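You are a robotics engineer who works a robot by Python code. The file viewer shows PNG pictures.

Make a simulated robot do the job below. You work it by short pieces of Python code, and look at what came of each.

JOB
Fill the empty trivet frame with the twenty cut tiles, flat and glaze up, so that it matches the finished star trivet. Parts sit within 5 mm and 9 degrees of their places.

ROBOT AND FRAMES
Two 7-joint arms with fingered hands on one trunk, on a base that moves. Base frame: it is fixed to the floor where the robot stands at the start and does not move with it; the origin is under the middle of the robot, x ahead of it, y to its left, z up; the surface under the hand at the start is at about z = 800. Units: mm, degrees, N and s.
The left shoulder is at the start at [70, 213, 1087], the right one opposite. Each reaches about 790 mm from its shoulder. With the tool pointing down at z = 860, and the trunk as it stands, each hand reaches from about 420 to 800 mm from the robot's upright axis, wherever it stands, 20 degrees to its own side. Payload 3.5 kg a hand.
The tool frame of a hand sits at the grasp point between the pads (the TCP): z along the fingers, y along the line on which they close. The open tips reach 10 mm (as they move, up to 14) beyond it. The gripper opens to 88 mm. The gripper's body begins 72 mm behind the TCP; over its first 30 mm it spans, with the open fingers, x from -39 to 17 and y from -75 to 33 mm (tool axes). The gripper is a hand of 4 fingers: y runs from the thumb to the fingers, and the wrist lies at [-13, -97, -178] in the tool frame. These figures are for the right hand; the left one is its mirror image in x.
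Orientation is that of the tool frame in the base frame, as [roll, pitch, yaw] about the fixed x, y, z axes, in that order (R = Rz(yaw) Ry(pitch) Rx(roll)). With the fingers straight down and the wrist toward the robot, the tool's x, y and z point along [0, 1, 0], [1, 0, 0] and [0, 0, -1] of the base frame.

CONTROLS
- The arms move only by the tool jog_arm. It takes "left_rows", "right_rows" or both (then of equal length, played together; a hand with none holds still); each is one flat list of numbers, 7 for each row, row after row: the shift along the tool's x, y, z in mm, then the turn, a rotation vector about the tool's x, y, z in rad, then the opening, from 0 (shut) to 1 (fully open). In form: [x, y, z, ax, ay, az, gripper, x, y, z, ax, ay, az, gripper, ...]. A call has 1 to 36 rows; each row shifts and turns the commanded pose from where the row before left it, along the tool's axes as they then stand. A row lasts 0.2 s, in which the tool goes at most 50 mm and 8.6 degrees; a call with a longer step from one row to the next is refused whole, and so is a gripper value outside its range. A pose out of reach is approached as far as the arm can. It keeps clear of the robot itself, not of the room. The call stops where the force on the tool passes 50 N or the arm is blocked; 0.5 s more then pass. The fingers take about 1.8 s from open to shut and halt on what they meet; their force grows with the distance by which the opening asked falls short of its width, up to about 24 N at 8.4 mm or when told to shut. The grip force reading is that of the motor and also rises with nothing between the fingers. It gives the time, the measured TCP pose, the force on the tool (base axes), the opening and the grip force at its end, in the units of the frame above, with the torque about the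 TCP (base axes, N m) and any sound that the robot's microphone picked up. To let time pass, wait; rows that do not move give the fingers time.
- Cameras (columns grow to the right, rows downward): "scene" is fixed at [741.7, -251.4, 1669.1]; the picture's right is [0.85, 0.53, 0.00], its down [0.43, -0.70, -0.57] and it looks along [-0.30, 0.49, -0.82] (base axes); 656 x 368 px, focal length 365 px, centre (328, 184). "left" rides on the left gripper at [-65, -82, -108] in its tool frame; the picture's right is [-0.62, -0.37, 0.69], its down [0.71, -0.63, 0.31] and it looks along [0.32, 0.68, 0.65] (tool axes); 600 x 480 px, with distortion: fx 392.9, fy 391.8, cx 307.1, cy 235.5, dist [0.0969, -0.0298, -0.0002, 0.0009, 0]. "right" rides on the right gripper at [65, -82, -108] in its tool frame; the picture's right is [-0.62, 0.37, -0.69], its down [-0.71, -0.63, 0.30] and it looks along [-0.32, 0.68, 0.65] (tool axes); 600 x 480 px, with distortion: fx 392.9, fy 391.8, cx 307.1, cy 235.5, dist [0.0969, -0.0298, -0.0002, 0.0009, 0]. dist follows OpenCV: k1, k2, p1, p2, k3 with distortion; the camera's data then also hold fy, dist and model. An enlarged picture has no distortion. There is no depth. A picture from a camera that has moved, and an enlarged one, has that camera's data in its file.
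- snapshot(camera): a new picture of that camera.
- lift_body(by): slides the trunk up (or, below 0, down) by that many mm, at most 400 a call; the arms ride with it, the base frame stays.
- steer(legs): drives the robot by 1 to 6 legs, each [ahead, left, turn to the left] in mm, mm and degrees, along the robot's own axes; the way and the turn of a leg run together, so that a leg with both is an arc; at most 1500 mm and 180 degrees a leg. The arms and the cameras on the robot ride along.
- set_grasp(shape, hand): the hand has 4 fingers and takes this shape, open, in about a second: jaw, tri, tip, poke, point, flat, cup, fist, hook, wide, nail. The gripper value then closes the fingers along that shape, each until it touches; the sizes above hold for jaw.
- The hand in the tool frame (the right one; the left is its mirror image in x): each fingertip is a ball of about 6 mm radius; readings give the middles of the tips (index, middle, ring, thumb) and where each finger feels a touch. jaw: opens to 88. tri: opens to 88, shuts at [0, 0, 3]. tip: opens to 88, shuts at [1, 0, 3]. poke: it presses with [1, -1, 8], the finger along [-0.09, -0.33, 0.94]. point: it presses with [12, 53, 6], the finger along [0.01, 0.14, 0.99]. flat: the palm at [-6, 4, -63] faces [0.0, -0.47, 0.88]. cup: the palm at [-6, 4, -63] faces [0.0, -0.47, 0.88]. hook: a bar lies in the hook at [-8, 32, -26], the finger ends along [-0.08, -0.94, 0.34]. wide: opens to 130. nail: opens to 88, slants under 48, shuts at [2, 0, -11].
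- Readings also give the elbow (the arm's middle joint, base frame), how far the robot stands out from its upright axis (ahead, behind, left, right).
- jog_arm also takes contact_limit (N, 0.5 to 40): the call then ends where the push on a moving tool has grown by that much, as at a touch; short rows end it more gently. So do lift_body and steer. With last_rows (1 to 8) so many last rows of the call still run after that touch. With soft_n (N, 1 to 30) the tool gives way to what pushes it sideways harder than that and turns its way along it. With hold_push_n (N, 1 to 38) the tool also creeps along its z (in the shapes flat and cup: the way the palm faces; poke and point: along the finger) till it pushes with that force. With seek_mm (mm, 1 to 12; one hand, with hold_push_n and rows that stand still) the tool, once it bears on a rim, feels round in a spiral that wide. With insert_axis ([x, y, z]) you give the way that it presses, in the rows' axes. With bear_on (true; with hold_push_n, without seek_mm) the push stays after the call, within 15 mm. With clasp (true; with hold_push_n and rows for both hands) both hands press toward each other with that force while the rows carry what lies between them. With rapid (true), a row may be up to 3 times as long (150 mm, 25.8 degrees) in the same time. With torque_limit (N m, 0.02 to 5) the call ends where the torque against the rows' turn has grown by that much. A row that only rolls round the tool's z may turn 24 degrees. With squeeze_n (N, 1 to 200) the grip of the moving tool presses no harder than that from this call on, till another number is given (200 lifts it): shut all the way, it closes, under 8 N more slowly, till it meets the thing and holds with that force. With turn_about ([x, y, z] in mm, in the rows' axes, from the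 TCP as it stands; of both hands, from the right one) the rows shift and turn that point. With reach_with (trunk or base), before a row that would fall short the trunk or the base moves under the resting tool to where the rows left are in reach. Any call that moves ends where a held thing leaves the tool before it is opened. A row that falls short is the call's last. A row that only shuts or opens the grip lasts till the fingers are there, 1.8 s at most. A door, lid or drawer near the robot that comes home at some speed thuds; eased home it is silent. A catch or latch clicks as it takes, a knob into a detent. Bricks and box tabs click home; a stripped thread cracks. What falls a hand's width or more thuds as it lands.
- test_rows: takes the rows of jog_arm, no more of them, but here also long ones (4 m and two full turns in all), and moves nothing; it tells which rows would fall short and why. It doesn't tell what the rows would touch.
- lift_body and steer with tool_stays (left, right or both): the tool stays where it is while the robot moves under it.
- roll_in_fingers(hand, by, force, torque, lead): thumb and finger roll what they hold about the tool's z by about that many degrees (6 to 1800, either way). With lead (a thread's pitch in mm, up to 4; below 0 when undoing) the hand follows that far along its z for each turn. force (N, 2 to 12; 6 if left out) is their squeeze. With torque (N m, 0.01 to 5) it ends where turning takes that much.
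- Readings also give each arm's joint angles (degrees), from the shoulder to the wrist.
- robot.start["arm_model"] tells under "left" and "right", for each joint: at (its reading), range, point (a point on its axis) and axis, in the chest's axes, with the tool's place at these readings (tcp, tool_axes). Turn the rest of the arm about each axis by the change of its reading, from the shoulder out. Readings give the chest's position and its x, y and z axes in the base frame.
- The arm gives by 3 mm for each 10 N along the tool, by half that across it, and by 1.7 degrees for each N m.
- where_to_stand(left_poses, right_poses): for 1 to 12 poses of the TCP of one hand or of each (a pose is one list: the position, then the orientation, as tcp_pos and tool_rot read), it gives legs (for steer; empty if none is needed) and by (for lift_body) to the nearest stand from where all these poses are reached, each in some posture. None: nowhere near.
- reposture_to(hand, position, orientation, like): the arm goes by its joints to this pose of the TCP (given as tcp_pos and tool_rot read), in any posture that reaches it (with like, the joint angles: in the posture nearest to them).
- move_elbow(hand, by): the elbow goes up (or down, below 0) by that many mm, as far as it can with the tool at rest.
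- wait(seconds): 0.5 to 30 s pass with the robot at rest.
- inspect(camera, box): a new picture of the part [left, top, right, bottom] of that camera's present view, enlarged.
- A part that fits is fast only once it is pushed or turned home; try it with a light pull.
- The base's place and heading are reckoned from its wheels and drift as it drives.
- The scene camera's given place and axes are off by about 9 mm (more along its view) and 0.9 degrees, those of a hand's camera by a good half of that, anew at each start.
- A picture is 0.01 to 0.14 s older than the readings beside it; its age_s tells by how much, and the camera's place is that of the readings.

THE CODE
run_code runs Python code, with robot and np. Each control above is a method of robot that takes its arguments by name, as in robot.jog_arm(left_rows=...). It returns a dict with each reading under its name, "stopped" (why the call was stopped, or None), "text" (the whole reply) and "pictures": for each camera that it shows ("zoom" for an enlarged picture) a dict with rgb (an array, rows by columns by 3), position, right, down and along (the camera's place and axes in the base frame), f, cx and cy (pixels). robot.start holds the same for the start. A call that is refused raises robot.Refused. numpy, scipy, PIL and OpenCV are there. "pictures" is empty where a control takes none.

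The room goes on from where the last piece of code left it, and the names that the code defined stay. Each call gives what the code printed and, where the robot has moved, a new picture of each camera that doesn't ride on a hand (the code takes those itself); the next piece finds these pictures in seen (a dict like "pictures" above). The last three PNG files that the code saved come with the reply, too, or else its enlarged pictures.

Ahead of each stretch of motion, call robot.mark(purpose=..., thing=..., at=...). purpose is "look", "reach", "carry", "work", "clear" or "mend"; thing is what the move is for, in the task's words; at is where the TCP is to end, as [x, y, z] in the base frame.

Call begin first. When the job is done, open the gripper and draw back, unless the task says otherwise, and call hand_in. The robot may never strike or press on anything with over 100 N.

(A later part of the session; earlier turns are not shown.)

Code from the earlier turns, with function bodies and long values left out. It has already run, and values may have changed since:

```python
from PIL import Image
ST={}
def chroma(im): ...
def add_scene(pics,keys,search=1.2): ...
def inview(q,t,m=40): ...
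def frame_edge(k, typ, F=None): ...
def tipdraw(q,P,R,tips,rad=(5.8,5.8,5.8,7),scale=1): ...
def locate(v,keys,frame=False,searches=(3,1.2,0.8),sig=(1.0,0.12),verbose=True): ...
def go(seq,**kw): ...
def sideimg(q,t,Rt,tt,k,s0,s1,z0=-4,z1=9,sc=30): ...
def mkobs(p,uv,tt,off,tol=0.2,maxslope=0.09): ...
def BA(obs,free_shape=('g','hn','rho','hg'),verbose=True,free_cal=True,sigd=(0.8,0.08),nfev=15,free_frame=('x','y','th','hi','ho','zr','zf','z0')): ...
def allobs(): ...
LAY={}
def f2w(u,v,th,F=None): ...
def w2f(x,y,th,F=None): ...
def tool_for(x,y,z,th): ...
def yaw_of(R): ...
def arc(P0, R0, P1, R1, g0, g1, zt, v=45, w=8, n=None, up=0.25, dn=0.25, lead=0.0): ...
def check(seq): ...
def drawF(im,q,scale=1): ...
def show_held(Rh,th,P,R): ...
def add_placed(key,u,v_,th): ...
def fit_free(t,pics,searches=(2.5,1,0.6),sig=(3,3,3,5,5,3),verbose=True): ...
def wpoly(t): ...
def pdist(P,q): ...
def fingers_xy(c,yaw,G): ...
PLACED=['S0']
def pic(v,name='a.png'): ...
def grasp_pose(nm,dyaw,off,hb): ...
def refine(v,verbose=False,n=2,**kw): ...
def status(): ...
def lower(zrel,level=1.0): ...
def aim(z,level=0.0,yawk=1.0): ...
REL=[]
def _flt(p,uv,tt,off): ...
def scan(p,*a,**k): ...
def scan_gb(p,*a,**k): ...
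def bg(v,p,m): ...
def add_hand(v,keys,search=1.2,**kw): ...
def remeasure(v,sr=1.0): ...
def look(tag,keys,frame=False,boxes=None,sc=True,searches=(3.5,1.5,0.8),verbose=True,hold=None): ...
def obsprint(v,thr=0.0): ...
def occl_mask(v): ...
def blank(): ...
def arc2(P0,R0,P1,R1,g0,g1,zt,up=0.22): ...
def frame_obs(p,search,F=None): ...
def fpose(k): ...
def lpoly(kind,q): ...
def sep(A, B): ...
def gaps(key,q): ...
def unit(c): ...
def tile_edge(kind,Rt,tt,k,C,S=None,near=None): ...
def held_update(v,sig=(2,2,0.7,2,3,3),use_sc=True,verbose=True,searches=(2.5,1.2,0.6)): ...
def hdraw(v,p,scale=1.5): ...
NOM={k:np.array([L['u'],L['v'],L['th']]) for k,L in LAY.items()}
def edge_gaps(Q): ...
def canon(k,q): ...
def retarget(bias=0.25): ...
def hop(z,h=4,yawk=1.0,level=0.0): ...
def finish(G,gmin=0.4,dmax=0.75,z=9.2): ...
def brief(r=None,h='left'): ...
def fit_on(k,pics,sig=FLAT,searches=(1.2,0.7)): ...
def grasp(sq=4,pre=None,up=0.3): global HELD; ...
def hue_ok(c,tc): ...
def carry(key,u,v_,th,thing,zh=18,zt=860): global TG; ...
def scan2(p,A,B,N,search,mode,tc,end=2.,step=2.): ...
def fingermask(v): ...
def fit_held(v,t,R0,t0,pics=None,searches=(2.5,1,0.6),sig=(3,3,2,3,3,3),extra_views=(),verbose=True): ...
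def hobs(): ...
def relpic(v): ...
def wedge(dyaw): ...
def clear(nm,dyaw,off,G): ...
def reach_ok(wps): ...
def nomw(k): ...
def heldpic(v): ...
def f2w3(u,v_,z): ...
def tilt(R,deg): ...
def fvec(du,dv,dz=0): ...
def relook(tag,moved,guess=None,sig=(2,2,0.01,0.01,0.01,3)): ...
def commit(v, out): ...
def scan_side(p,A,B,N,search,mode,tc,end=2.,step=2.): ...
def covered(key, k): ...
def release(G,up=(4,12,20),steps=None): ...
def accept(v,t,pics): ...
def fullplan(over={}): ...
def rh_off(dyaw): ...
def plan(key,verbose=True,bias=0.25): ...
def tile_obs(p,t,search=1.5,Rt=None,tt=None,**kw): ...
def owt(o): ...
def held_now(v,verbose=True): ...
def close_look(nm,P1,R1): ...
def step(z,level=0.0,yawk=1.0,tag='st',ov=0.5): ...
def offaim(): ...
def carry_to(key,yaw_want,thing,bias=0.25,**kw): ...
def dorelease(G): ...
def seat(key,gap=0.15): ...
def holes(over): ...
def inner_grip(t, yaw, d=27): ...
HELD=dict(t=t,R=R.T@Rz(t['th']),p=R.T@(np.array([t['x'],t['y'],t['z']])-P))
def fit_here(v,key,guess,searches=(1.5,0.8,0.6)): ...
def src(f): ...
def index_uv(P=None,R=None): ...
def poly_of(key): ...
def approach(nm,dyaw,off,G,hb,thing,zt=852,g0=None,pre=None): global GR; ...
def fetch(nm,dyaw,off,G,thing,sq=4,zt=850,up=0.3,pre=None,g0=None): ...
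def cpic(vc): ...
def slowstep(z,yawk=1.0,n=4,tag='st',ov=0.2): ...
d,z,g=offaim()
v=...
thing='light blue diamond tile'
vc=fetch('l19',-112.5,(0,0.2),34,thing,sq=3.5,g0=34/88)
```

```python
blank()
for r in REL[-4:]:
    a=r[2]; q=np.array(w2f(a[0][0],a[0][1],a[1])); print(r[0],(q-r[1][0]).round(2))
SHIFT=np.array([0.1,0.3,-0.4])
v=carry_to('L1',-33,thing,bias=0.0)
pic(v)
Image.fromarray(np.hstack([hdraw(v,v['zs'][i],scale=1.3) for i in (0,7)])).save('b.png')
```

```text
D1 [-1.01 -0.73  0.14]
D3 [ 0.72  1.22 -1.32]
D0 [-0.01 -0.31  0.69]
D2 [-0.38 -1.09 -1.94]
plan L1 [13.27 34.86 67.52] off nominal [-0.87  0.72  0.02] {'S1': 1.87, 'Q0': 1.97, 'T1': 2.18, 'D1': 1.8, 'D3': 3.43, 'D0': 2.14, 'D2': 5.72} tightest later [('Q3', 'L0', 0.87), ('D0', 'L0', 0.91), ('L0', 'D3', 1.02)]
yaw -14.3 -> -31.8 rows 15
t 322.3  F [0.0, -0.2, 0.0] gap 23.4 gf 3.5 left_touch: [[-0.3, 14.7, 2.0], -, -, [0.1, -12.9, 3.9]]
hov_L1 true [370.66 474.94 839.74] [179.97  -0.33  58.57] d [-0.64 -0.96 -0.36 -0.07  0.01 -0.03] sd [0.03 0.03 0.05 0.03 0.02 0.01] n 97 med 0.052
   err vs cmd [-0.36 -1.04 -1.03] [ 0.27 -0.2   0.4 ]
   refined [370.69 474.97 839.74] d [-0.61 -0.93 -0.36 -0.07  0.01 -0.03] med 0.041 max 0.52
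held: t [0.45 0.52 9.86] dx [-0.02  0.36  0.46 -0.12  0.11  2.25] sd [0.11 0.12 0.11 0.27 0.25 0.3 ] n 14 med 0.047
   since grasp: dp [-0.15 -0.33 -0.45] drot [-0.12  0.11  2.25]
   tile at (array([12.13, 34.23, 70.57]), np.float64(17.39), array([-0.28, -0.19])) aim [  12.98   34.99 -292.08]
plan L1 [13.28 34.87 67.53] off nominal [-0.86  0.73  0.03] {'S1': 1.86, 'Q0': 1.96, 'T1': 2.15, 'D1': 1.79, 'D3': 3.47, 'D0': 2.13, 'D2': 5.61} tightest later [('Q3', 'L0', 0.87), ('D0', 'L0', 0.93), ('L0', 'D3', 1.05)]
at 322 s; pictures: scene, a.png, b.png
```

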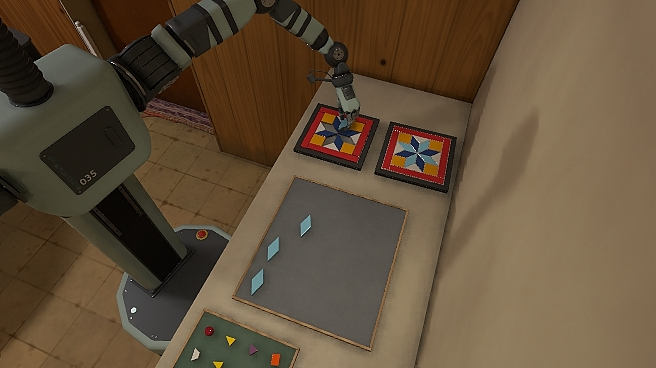

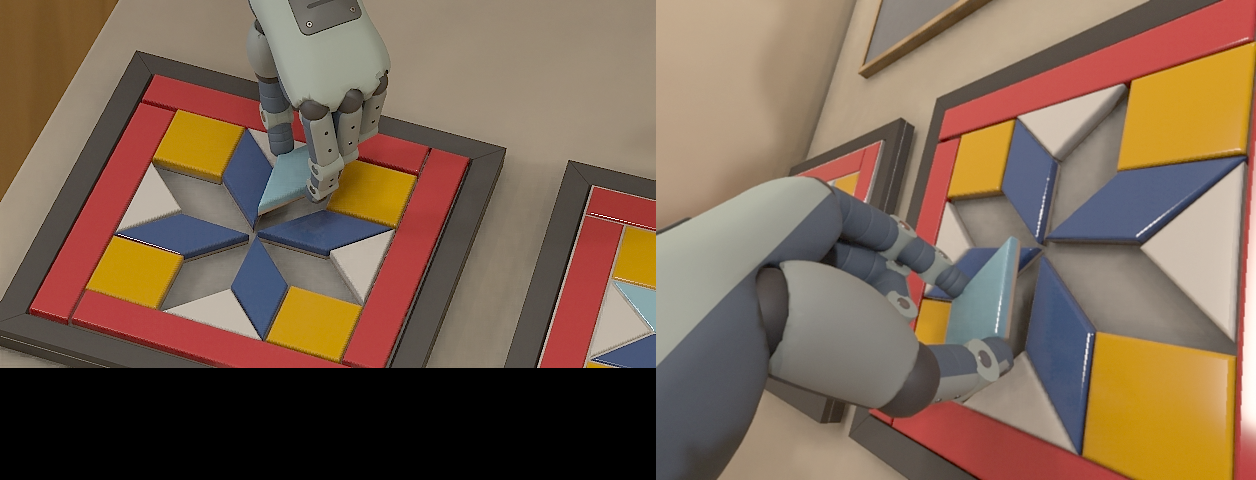

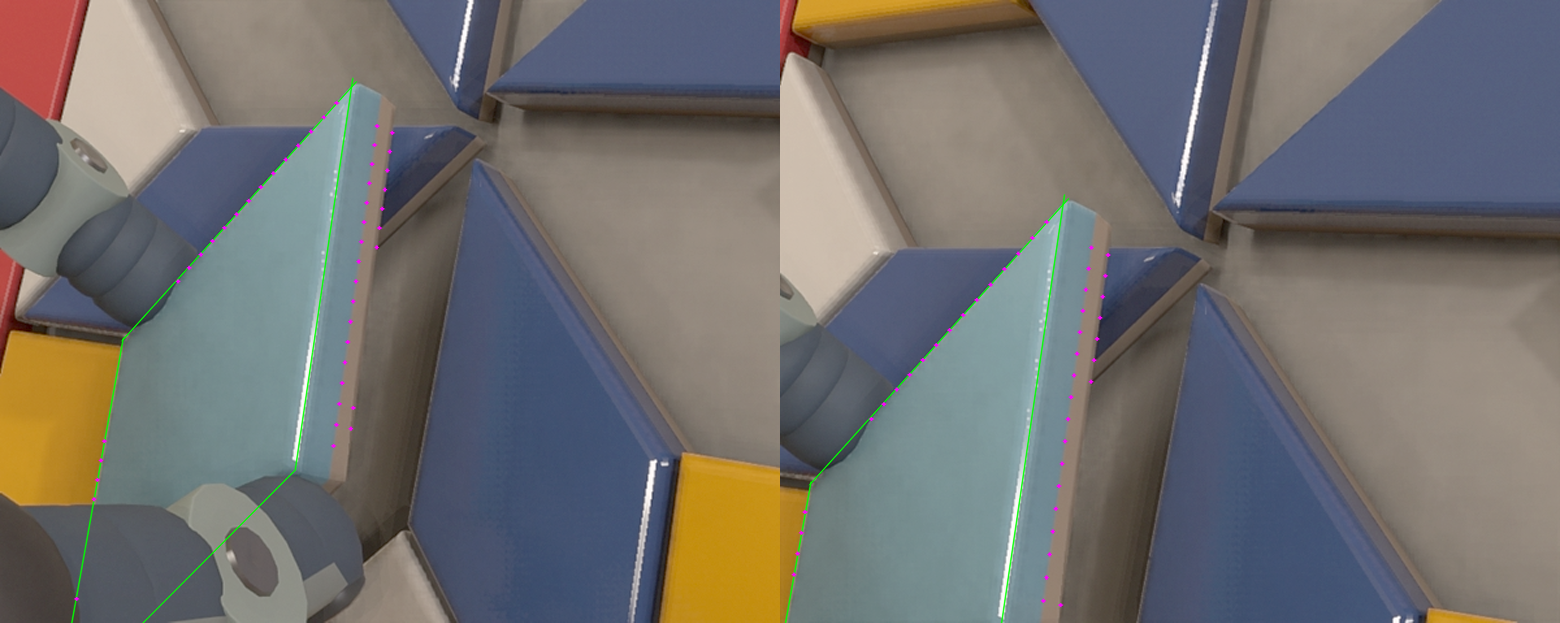

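```python
blank()
HELD['R0'],HELD['p0']=HELD['R'],HELD['p']
v=step(9.6,yawk=0.8,ov=0.3); d,z,g=offaim()
if g>0.8 and z<10.4: v=dorelease(34); holes({})
else: pic(v)
```

```text
side step [ 0.51  0.72 -7.79]
t 323.6  F [1.0, 0.2, -0.2] gap 23.3 gf 3.0 left_touch: [[-0.4, 14.4, 2.6], -, -, [-0.2, -13.8, 2.5]]
st_L1 true [371.01 476.16 832.68] [-179.98   -0.26   56.37] d [ 1.61 -0.44  0.98  0.06 -0.02 -0.03] sd [0.03 0.02 0.05 0.03 0.02 0.02] n 87 med 0.045
   err vs cmd [-0.19  0.47  0.72] [-0.03  0.08 -0.09]
held: t [0.46 0.48 9.83] dx [ 0.03  0.04  0.03 -0.09  0.03 -0.01] sd [0.11 0.11 0.1  0.26 0.25 0.29] n 14 med 0.023
   since grasp: dp [ 0.01 -0.05 -0.03] drot [-0.09  0.03 -0.01]
   tile at (array([12.65, 35.34, 68.35]), np.float64(10.35), array([-0.3 , -0.11])) aim [  12.99   35.01 -292.07]
   off aim [-0.34  0.33  0.42] z 10.35 gaps at entry {'S1': 1.31, 'Q0': 2.38, 'T1': 1.29, 'D1': 1.24, 'D3': 3.72, 'D0': 2.4, 'D2': 5.86}
t 326.1  F [0.3, 0.1, -0.3] gap 31.2 gf 0.0 
rel_L1 true [370.77 475.85 853.01] [179.98  -0.22  56.41] d [-0.13  0.65 -0.09  0.01 -0.03  0.01] sd [0.03 0.03 0.05 0.03 0.02 0.01] n 94 med 0.039
   err vs cmd [-0.24 -0.31  0.32] [-0.06 -0.01  0.04]
L1 uvth [13.52 34.7  64.33] dz,tilt [-0.03  0.02  0.19] sd [0.17 0.06 0.07 1.3  0.53 0.39] n 9 med 0.011
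   refined [370.76 475.84 853.02] d [-0.14  0.64 -0.08  0.   -0.03  0.01] med 0.03 max 0.43
   rests at [13.46 34.69 64.44] off nominal [-0.68  0.55 -3.06] shift on release (tool xy, deg) [0.12 1.03] -3.91
[('S2', 3, 0, 15, [-0.38, 0.04]), ('T1', 1, 0, 10, [0.39, 0.37]), ('T1', 1, 0, 9, [0.38, 0.27]), ('Q3', 1, 2, 15, [-0.43, -0.42]), ('Q3', 1, 2, 14, [-0.24, -0.26])]
   gaps {'S1': 2.85, 'Q0': 0.04, 'T1': 2.11, 'D1': 0.81, 'D3': 5.11, 'D0': 1.64}
   L0 [ 0.02 -0.42 -0.17] [('L0T0', [1.4, 1.1]), ('D0L0', [1.0, 1.0]), ('Q3L0', [0.9, 1.2]), ('L0D3', [1.7, 1.1])]
   L2 [ 0.81 -0.33 -1.26] [('Q1L2', [3.2, 2.4]), ('D1L2', [1.6, 1.4]), ('L2T2', [1.3, 2.3]), ('D2L2', [2.3, 3.1])]
   L3 [-0.62 -1.61 -1.15] [('Q2L3', [1.3, 1.2]), ('D2L3', [1.1, 2.0]), ('L3T3', [1.2, 1.4]), ('L3D3', [1.3, 1.3])]
at 326 s; pictures: scene, a.png
```

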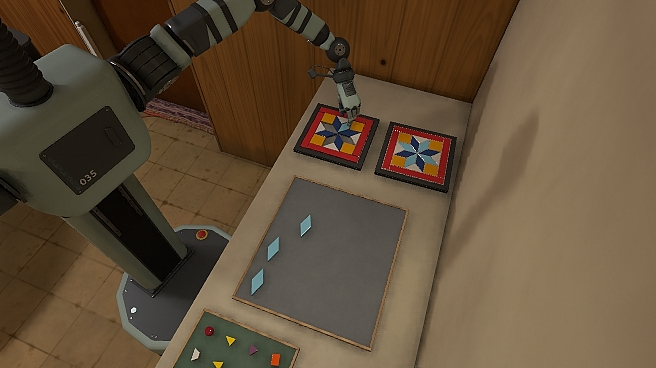

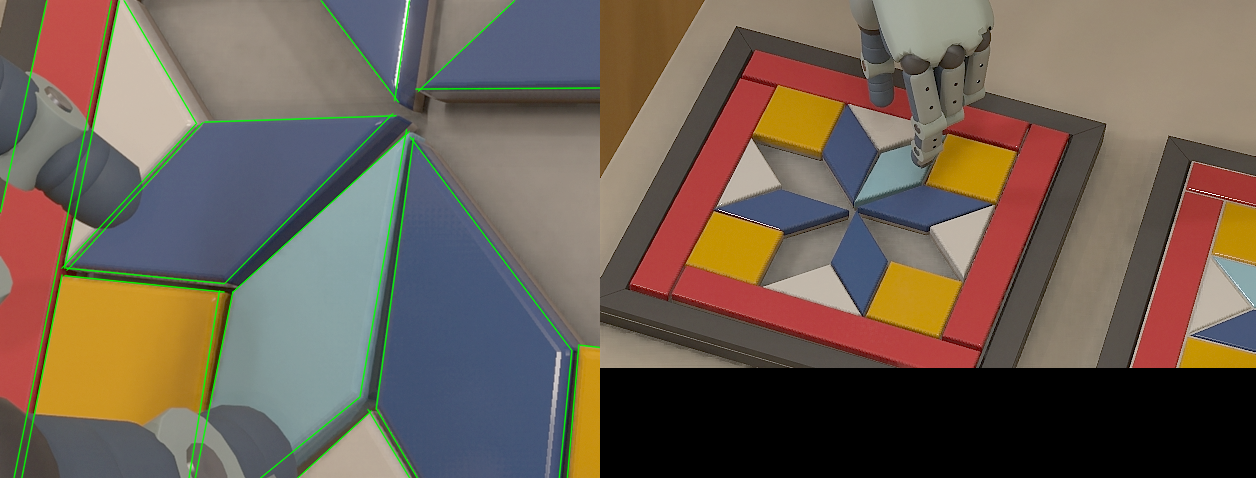

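```python
blank()
vc=fetch('l14',-112.5,(0,0.2),34,thing,sq=3.5,g0=34/88); cpic(vc); print(ST['left_fingertips'])
print(reach_ok([(*f2w(*NOM['L2'])[:2],832,57)])); print(reach_ok([(*f2w(*NOM['L0'])[:2],832,57)]))
```

```text
t 329.8  F [0.4, 0.1, 0.5] gap 31.2 gf 0.0 
hov_l14 true [456.92 114.01 834.16] [-179.9     0.22   80.03] d [-0.18  0.61  0.26 -0.02  0.    0.03] sd [0.16 0.09 0.19 0.1  0.12 0.07] n 13 med 0.026
   err vs cmd [-1.24 -1.82  0.51] [-0.2   0.14 -0.43]
   refined [456.95 113.99 834.13] d [-0.15  0.59  0.23 -0.01  0.    0.02] med 0.024 max 0.06
t 333.4  F [0.4, -0.1, 3.8] gap 21.6 gf 3.5 left_touch: [[-0.8, 15.6, 6.3], -, -, [-0.9, -16.0, 5.0]] a touch in row 8; it went on from row 10
held: t [-0.37 -0.01 10.34] dx [-0.41 -0.03  0.01  0.   -0.   -1.02] sd [0.13 0.13 0.1  0.05 0.05 0.26] n 8 med 0.041
   since grasp: dp [-0.37  0.19 -0.01] drot [ 0.   -0.   -1.02]
[[0.8, 17.1, 4.2], [7.3, -3.1, -44.3], [21.4, -5.8, -50.0], [0.1, -18.9, 2.6]]
every row is in reach
every row is in reach
at 333 s; pictures: scene, a.png
```

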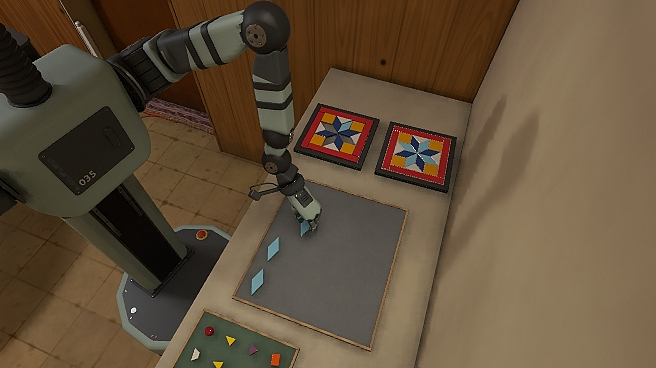

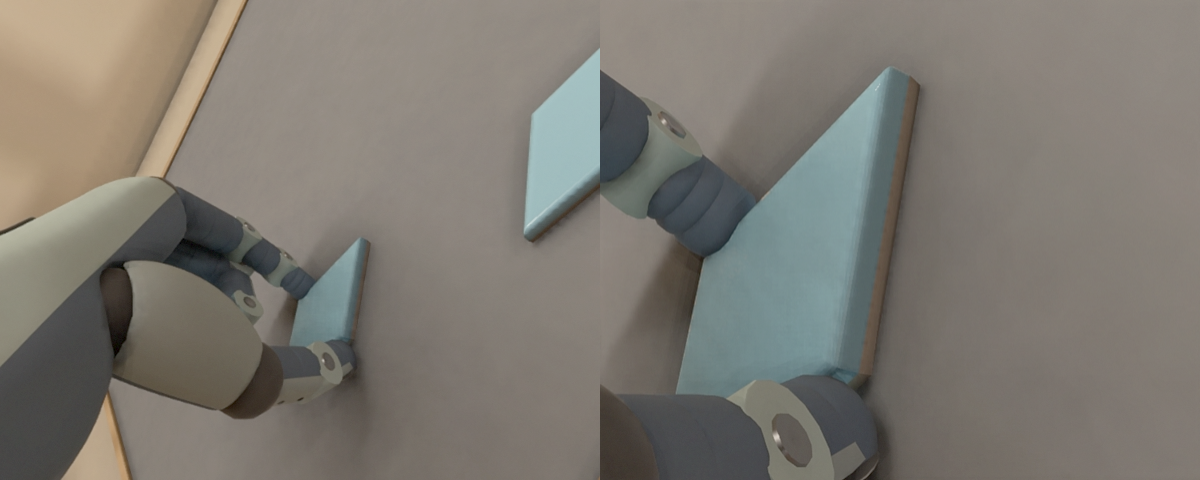

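```python
blank()
SHIFT=np.array([0.1,0.35,-0.6])
v=carry_to('L2',57,thing,bias=0.0)
if v is not None:
    pic(v)
    Image.fromarray(np.hstack([hdraw(v,v['zs'][i],scale=1.3) for i in (0,7)])).save('b.png')
```

```text
plan L2 [-33.45  13.92 156.24] off nominal [ 0.69 -0.23 -1.26] {'S2': 2.84, 'Q1': 2.33, 'T2': 1.28, 'D1': 1.37, 'D3': 1.72, 'D0': 1.6, 'D2': 2.36, 'L1': 1.36} tightest later [('Q3', 'L0', 0.89), ('D0', 'L0', 0.97), ('L0', 'D3', 1.08)]
yaw -9.6 -> 57.0 rows 18
t 338.1  F [1.0, 0.1, 0.1] gap 20.5 gf 3.1 left_touch: [[-0.8, 12.6, 4.3], -, -, [0.0, -14.0, 3.2]]
hov_L2 true [329.06 447.21 839.5 ] [179.74   0.3  147.23] d [-0.24  0.31 -0.4  -0.03  0.02 -0.07] sd [0.03 0.03 0.05 0.02 0.03 0.01] n 89 med 0.039
   err vs cmd [-1.39  1.34 -1.35] [ 0.06 -0.39  0.22]
   refined [329.07 447.19 839.49] d [-0.23  0.29 -0.41 -0.03  0.02 -0.06] med 0.037 max 0.35
held: t [-0.54 -0.17 10.13] dx [-0.1   0.21  0.21 -0.11 -0.07  0.62] sd [0.11 0.21 0.2  0.27 0.28 0.33] n 14 med 0.04
   since grasp: dp [-0.16 -0.16 -0.21] drot [-0.11 -0.07  0.62]
   tile at (array([-34.65,  14.95, 157.69]), np.float64(16.84), array([-0.25,  0.3 ])) aim [ -33.63   13.6  -203.16]
plan L2 [-33.44  13.91 156.22] off nominal [ 0.71 -0.23 -1.28] {'S2': 2.86, 'Q1': 2.35, 'T2': 1.28, 'D1': 1.37, 'D3': 1.71, 'D0': 1.53, 'D2': 2.39, 'L1': 1.34} tightest later [('Q3', 'L0', 0.9), ('D0', 'L0', 0.98), ('L0', 'D3', 1.09)]
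at 338 s; pictures: scene, a.png, b.png
```

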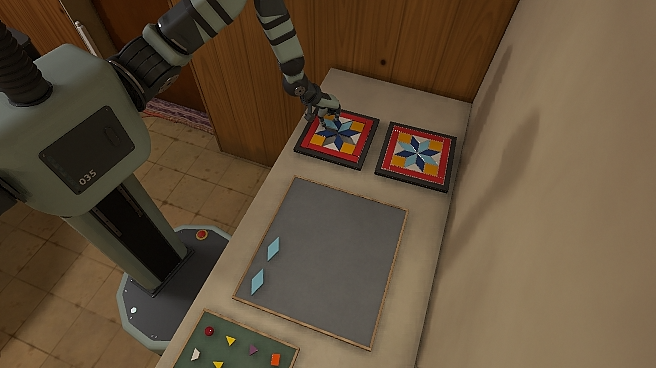

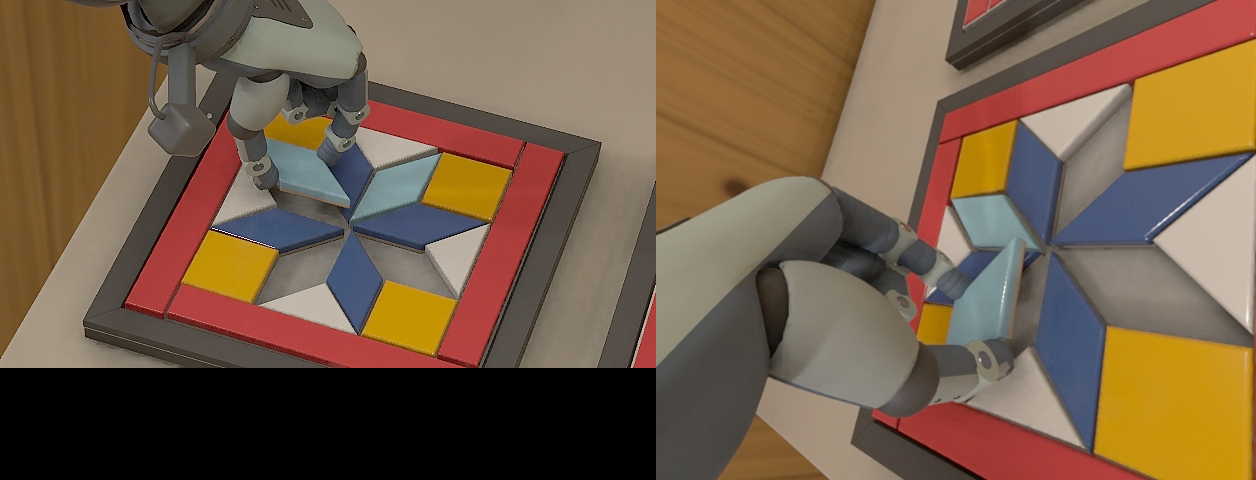

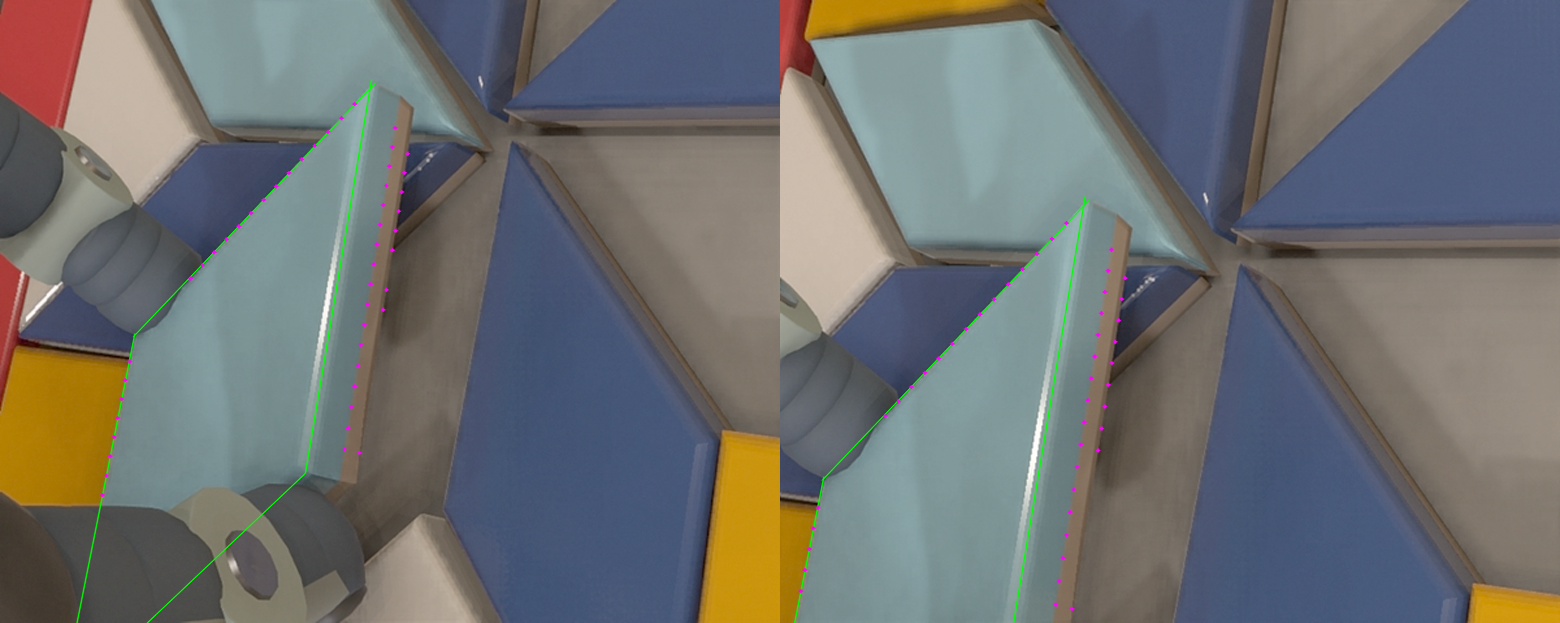

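```python
blank()
HELD['R0'],HELD['p0']=HELD['R'],HELD['p']
v=step(9.1,yawk=1.0,ov=0.3); d,z,g=offaim()
if g>0.75 and z<10.2: v=dorelease(34); holes({})
else: pic(v)
```

```text
side step [ 1.06 -0.91 -7.74]
t 339.2  F [-0.2, -0.7, -0.8] gap 20.5 gf 2.8 left_touch: [[-0.6, 12.7, 4.3], -, -, [0.3, -14.1, 3.2]]
st_L2 true [330.75 446.02 832.48] [179.8    0.24 146.41] d [-0.85  0.22 -0.02  0.06 -0.09  0.01] sd [0.02 0.03 0.05 0.02 0.03 0.01] n 91 med 0.041
   err vs cmd [ 0.62 -0.26  0.73] [-0.03  0.08  0.04]
held: t [-0.62 -0.33  9.98] dx [-0.02  0.18  0.15 -0.05 -0.04  0.18] sd [0.11 0.2  0.19 0.26 0.28 0.33] n 14 med 0.031
   since grasp: dp [-0.08 -0.16 -0.15] drot [-0.05 -0.04  0.18]
   tile at (array([-33.31,  13.29, 157.04]), np.float64(9.97), array([-0.25,  0.18])) aim [ -33.61   13.6  -203.18]
   off aim [ 0.3  -0.31  0.22] z 9.97 gaps at entry {'S2': 2.95, 'Q1': 3.11, 'T2': 1.15, 'D1': 1.54, 'D3': 1.36, 'D0': 1.39, 'D2': 1.88, 'L1': 1.24}
t 341.6  F [0.6, 0.5, 0.1] gap 31.2 gf 0.0 
rel_L2 true [330.39 445.5  852.51] [179.76   0.23 146.41] d [-0.21 -0.3   0.11  0.1  -0.11  0.01] sd [0.03 0.03 0.05 0.02 0.02 0.01] n 92 med 0.037
   err vs cmd [-0.36 -0.52  0.03] [ 0.04 -0.01  0.  ]
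L2 uvth [-34.17  12.66 157.37] dz,tilt [ 0.38  0.38 -0.55] sd [0.29 0.4  0.47 1.15 1.35 0.95] n 9 med 0.009
   refined [330.42 445.51 852.52] d [-0.18 -0.29  0.12  0.09 -0.09  0.01] med 0.026 max 0.23
   rests at [-34.11  12.99 157.08] off nominal [ 0.04 -1.16 -0.42] shift on release (tool xy, deg) [ 0.34 -0.78] 0.04
[]
   gaps {'S2': 1.99, 'Q1': 3.83, 'T2': 0.21, 'D1': 2.33, 'D3': 2.16, 'D0': 2.13, 'D2': 1.33, 'L1': 2.0}
   L0 [ 0.03 -0.42 -0.24] [('L0T0', [1.4, 1.1]), ('D0L0', [1.0, 1.0]), ('Q3L0', [0.9, 1.1]), ('L0D3', [1.7, 1.1])]
   L3 [-0.61 -1.6  -1.16] [('Q2L3', [1.3, 1.2]), ('D2L3', [1.1, 1.9]), ('L3T3', [1.2, 1.4]), ('L3D3', [1.3, 1.3])]
at 342 s; pictures: scene, a.png
```

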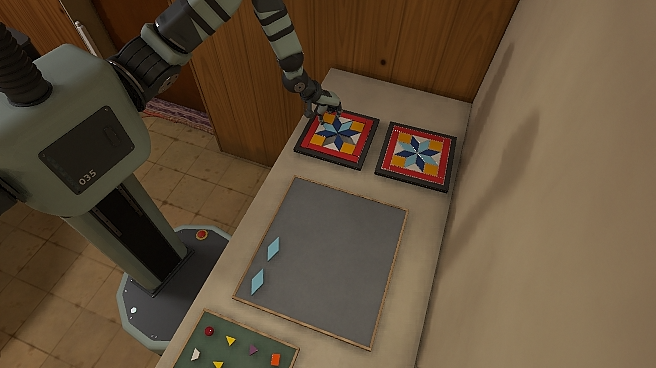

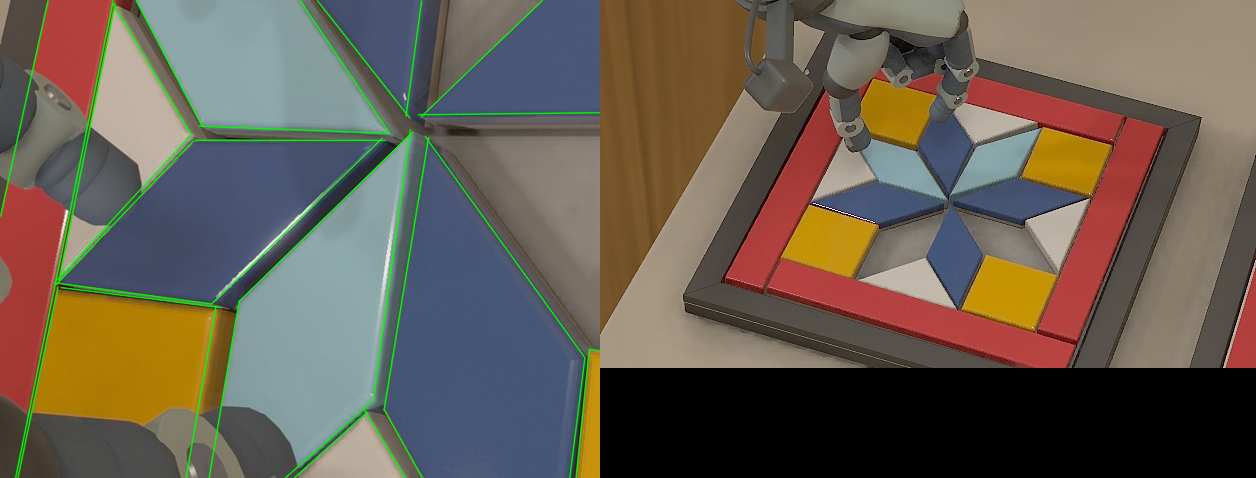

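```python
blank()
vc=fetch('l17',-112.5,(0,0.2),34,thing,sq=3.5,g0=34/88); cpic(vc); print(ST['left_fingertips'])
```

```text
t 346.2  F [-0.5, 0.3, 0.6] gap 31.2 gf 0.0 
hov_l17 true [424.16  17.06 833.31] [-179.87    0.08   80.51] d [0.46 0.26 0.21 0.03 0.02 0.01] sd [0.18 0.09 0.21 0.09 0.11 0.08] n 20 med 0.031
   err vs cmd [-1.14 -0.14 -0.36] [-0.05  0.14 -0.05]
   refined [424.19  17.08 833.24] d [ 0.49  0.28  0.14  0.02  0.01 -0.  ] med 0.022 max 0.07
t 349.7  F [0.5, -0.4, 0.2] gap 22.7 gf 3.4 left_touch: [[0.6, 13.9, 4.0], -, -, [-0.7, -13.6, 3.2]] a touch in row 7; it went on from row 10
held: t [-0.3   0.4  10.33] dx [-0.5  -0.44  0.02 -0.   -0.   -0.17] sd [0.13 0.13 0.1  0.05 0.05 0.26] n 8 med 0.037
   since grasp: dp [-0.3   0.6  -0.02] drot [-0.   -0.   -0.17]
[[0.0, 17.1, 2.9], [7.0, -2.6, -44.1], [20.9, -5.6, -50.1], [-0.5, -18.0, 2.7]]
at 350 s; pictures: scene, a.png
```

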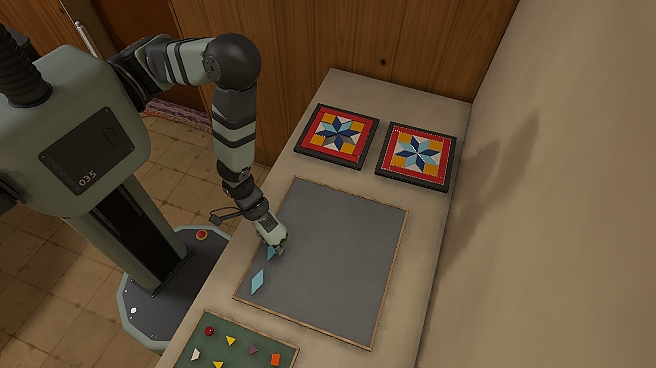

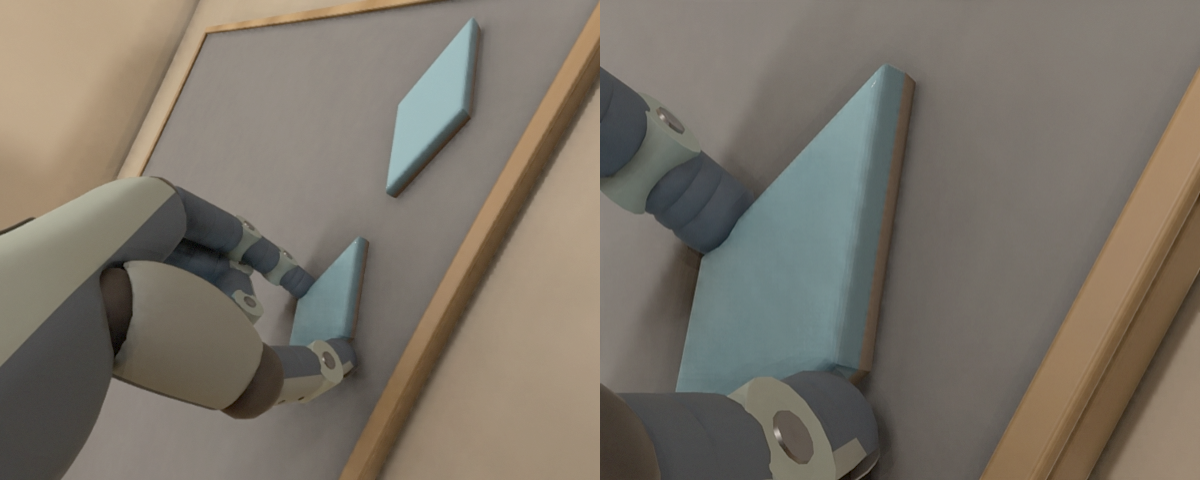

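```python
blank()
SHIFT=np.array([0.1,0.15,-0.4])
v=carry_to('L3',-33,thing,bias=0.0)
if v is not None:
    pic(v)
    Image.fromarray(np.hstack([hdraw(v,v['zs'][i],scale=1.3) for i in (0,7)])).save('b.png')
```

```text
plan L3 [-14.75 -35.73 246.34] off nominal [-0.61 -1.59 -1.16] {'S3': 0.19, 'Q2': 1.23, 'T3': 1.22, 'D3': 1.26, 'D0': 3.33, 'D2': 1.14, 'L1': 5.22, 'L2': 2.27} tightest later [('Q3', 'L0', 0.91), ('D0', 'L0', 0.99), ('L0', 'D3', 1.09)]
yaw -9.4 -> -33.9 rows 19
t 354.6  F [-0.2, -0.2, 0.0] gap 20.9 gf 4.1 left_touch: [[0.0, 12.8, 3.8], -, -, [0.0, -13.8, 2.6]]
hov_L3 true [358.13 401.95 841.05] [179.97   0.12  56.16] d [-0.57  0.05 -0.55  0.11  0.02  0.06] sd [0.05 0.04 0.06 0.04 0.06 0.03] n 38 med 0.032
   err vs cmd [-0.73  0.32  0.19] [-0.12  0.04  0.1 ]
   refined [358.15 401.97 841.06] d [-0.55  0.07 -0.54  0.09  0.01  0.05] med 0.03 max 0.63
held: t [-0.21 -0.25 10.24] dx [ 0.33  0.57  0.1   0.11  0.14 -0.39] sd [0.12 0.13 0.11 0.26 0.26 0.31] n 13 med 0.049
   since grasp: dp [ 0.09 -0.65 -0.1 ] drot [ 0.11  0.14 -0.39]
   tile at (array([-15.98, -34.71,  66.44]), np.float64(18.29), array([0.11, 0.28])) aim [ -14.93  -35.69 -293.26]
plan L3 [-14.75 -35.73 246.35] off nominal [-0.61 -1.58 -1.15] {'S3': 0.2, 'Q2': 1.23, 'T3': 1.22, 'D3': 1.26, 'D0': 3.33, 'D2': 1.15, 'L1': 5.25, 'L2': 2.27} tightest later [('Q3', 'L0', 0.91), ('D0', 'L0', 1.0), ('L0', 'D3', 1.1)]
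at 355 s; pictures: scene, a.png, b.png
```

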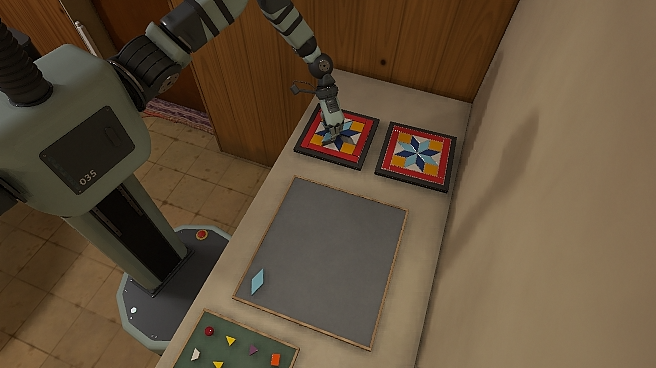

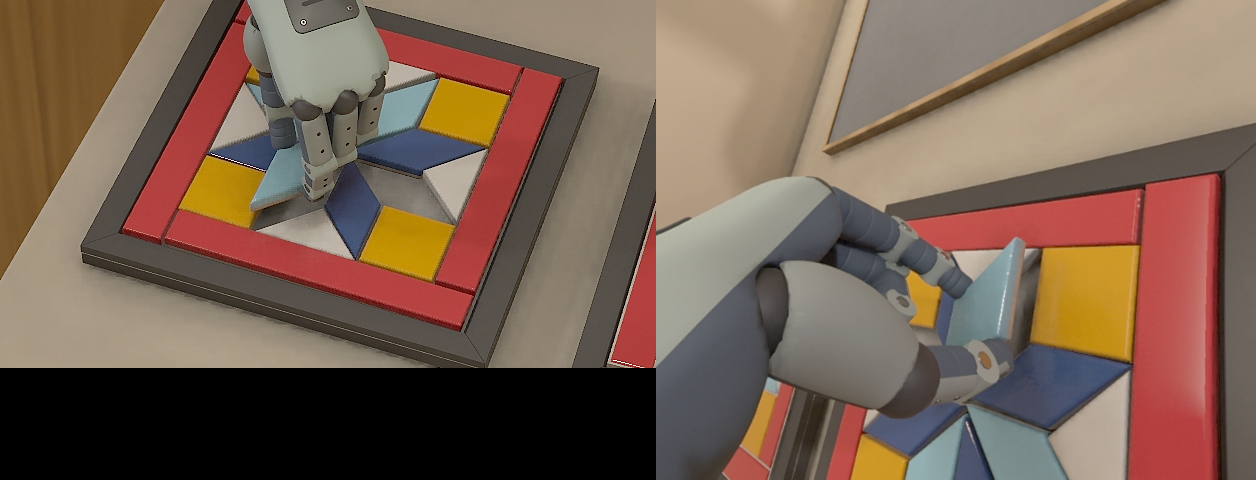

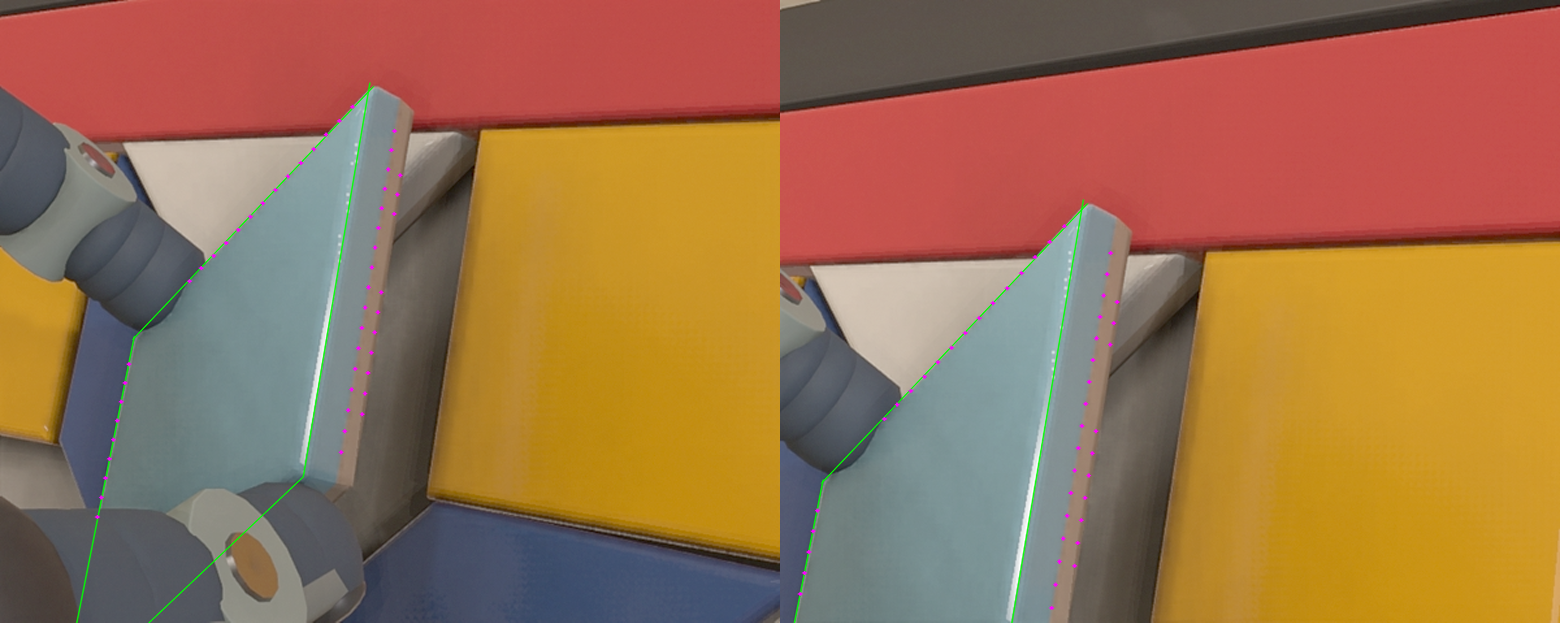

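```python
blank()
from scipy.optimize import minimize
def best_in(key,q0,allow=0.35):
    def gs(q):
        A=lpoly(LAY[key]['kind'],np.array(q)); return np.array([sep(A,lpoly(LAY[k]['kind'],fpose(k)))+(allow if k[0]=='S' else 0) for k in PLACED if k!=key])
    f=lambda q: np.log(np.exp(-gs(q)/0.2).sum())*0.2
    s_=minimize(f,q0,method='Nelder-Mead',options=dict(initial_simplex=np.vstack([q0,q0+np.eye(3)*0.4]),xatol=0.01,fatol=1e-4)); return s_.x
q=best_in('L3',TG['final']); print(q,gaps('L3',q))
TG['final']=q; TG['u'],TG['v'],TG['th']=q-TG['shift']*0.5
HELD['R0'],HELD['p0']=HELD['R'],HELD['p']
v=step(9.0,yawk=1.0,ov=0.3); d,z,g=offaim()
pic(v)
```

```text
[ -14.60940059  -35.23919853 -293.84845922] {'S3': 0.74, 'Q2': 1.25, 'T3': 1.45, 'D3': 1.02, 'D0': 2.89, 'D2': 1.0, 'L1': 5.09, 'L2': 2.1}
   side step [ 1.06 -0.19 -9.29]
t 355.7  F [0.3, -0.3, -1.0] gap 20.9 gf 3.4 left_touch: [[-0.7, 13.5, 4.2], -, -, [-0.5, -14.0, 2.5]]
st_L3 true [359.5  402.   832.41] [179.98   0.12  56.16] d [ 0.4  -0.4  -0.99  0.11  0.02  0.06] sd [0.05 0.03 0.06 0.05 0.06 0.03] n 30 med 0.026
   err vs cmd [0.3  0.21 0.63] [0.02 0.01 0.1 ]
held: t [-0.19 -0.39 10.16] dx [ 0.07  0.13  0.08  0.09 -0.05  0.07] sd [0.11 0.14 0.12 0.26 0.25 0.31] n 13 med 0.044
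   since grasp: dp [ 0.02 -0.14 -0.08] drot [ 0.09 -0.05  0.07]
   tile at (array([-14.73, -34.84,  66.52]), np.float64(9.71), array([0.22, 0.21])) aim [ -14.7   -35.22 -293.65]
   off aim [-0.03  0.38  0.17] z 9.71 gaps at entry {'S3': 1.08, 'Q2': 1.3, 'T3': 1.76, 'D1': 5.93, 'D3': 1.16, 'D0': 2.47, 'D2': 0.61, 'L1': 4.69, 'L2': 1.7}
at 356 s; pictures: scene, a.png
```

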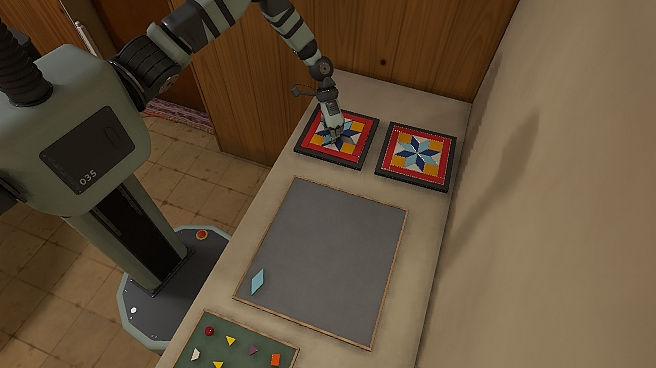

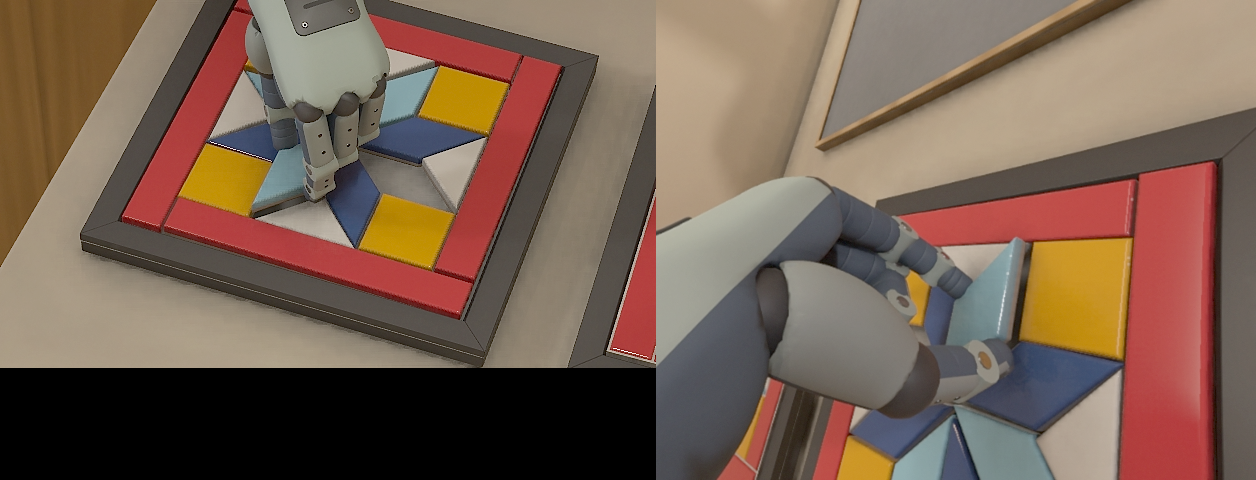

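```python
blank()
v=dorelease(34); holes({})
```

```text
t 358.2  F [0.6, -0.4, -0.1] gap 31.8 gf 0.1 
rel_L3 true [359.67 402.25 852.29] [-179.97    0.04   56.16] d [ 0.87  1.25  1.19  0.15 -0.06  0.06] sd [0.04 0.04 0.06 0.04 0.05 0.03] n 44 med 0.02
   err vs cmd [ 0.17  0.25 -0.12] [ 0.1  0.  -0. ]
L3 uvth [-14.48 -34.76  65.32] dz,tilt [-0.03 -0.02  0.24] sd [0.16 0.06 0.08 1.35 0.52 0.37] n 9 med 0.011
   refined [359.65 402.24 852.28] d [ 0.85  1.24  1.18  0.13 -0.05  0.05] med 0.016 max 0.34
   rests at [-14.51 -34.78  65.47] off nominal [-0.36 -0.64 -2.03] shift on release (tool xy, deg) [0.2  0.11] -1.05
[('D0', 0, 0, 17, [0.2, 0.34])]
   gaps {'S3': 1.38, 'Q2': 0.95, 'T3': 1.66, 'D3': 0.54, 'D0': 2.61, 'D2': 1.09, 'L1': 5.22, 'L2': 2.22}
   L0 [ 0.03 -0.44 -0.25] [('L0T0', [1.4, 1.2]), ('D0L0', [1.0, 1.0]), ('Q3L0', [0.9, 1.1]), ('L0D3', [1.7, 1.1])]
at 358 s; pictures: scene, a.png
```

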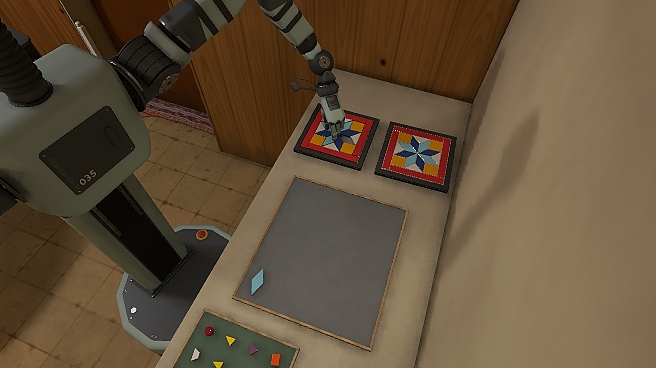

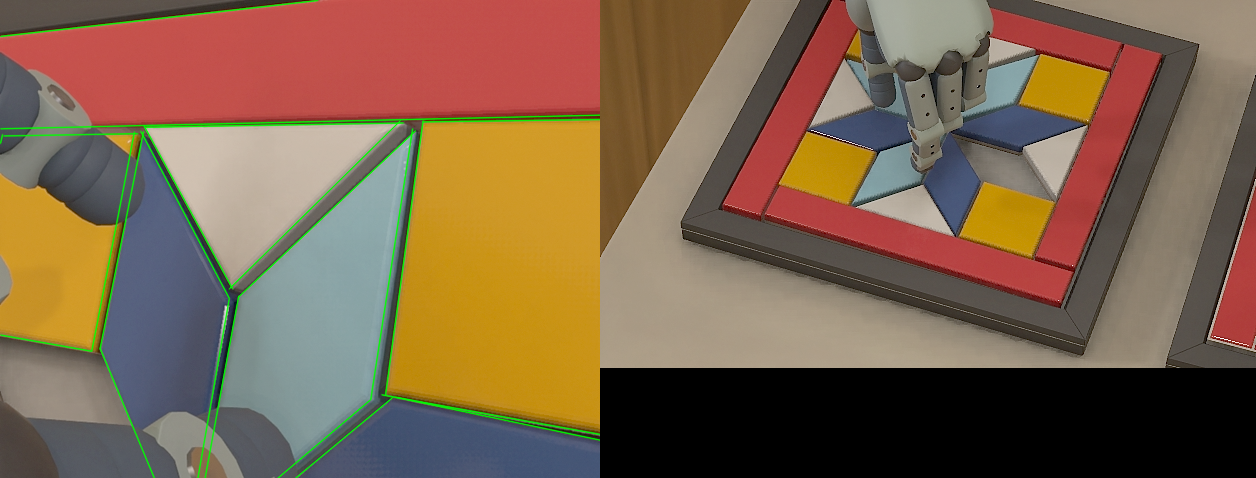

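```python
blank()
vc=fetch('l15',-112.5,(0,0.2),34,thing,sq=3.5,g0=34/88); cpic(vc); print(ST['left_fingertips'])
```

```text
t 363.3  F [0.4, -0.5, 0.1] gap 31.8 gf 0.0 
hov_l15 true [442.11 -71.57 831.95] [-179.9     0.09   80.9 ] d [ 0.01  0.83  0.55  0.01 -0.01  0.  ] sd [0.36 0.14 0.42 0.11 0.12 0.11] n 10 med 0.008
   err vs cmd [-1.26 -0.6  -1.71] [-0.08  0.11 -0.32]
   refined [442.13 -71.6  831.92] d [ 0.03  0.8   0.52  0.   -0.    0.  ] med 0.01 max 0.02
t 366.9  F [0.6, 0.3, 0.4] gap 23.0 gf 3.2 left_touch: [[0.4, 13.7, 3.2], -, -, [0.4, -13.1, 1.5]] a touch in row 8; it went on from row 10
held: t [ 0.27  0.73 10.34] dx [-0.11 -0.96  0.01  0.   -0.   -0.19] sd [0.13 0.13 0.1  0.05 0.05 0.26] n 8 med 0.029
   since grasp: dp [ 0.27  0.93 -0.01] drot [ 0.   -0.   -0.19]
[[0.7, 17.8, 4.8], [7.8, -3.1, -43.5], [21.4, -6.3, -50.2], [-0.2, -17.9, 1.9]]
at 367 s; pictures: scene, a.png
```

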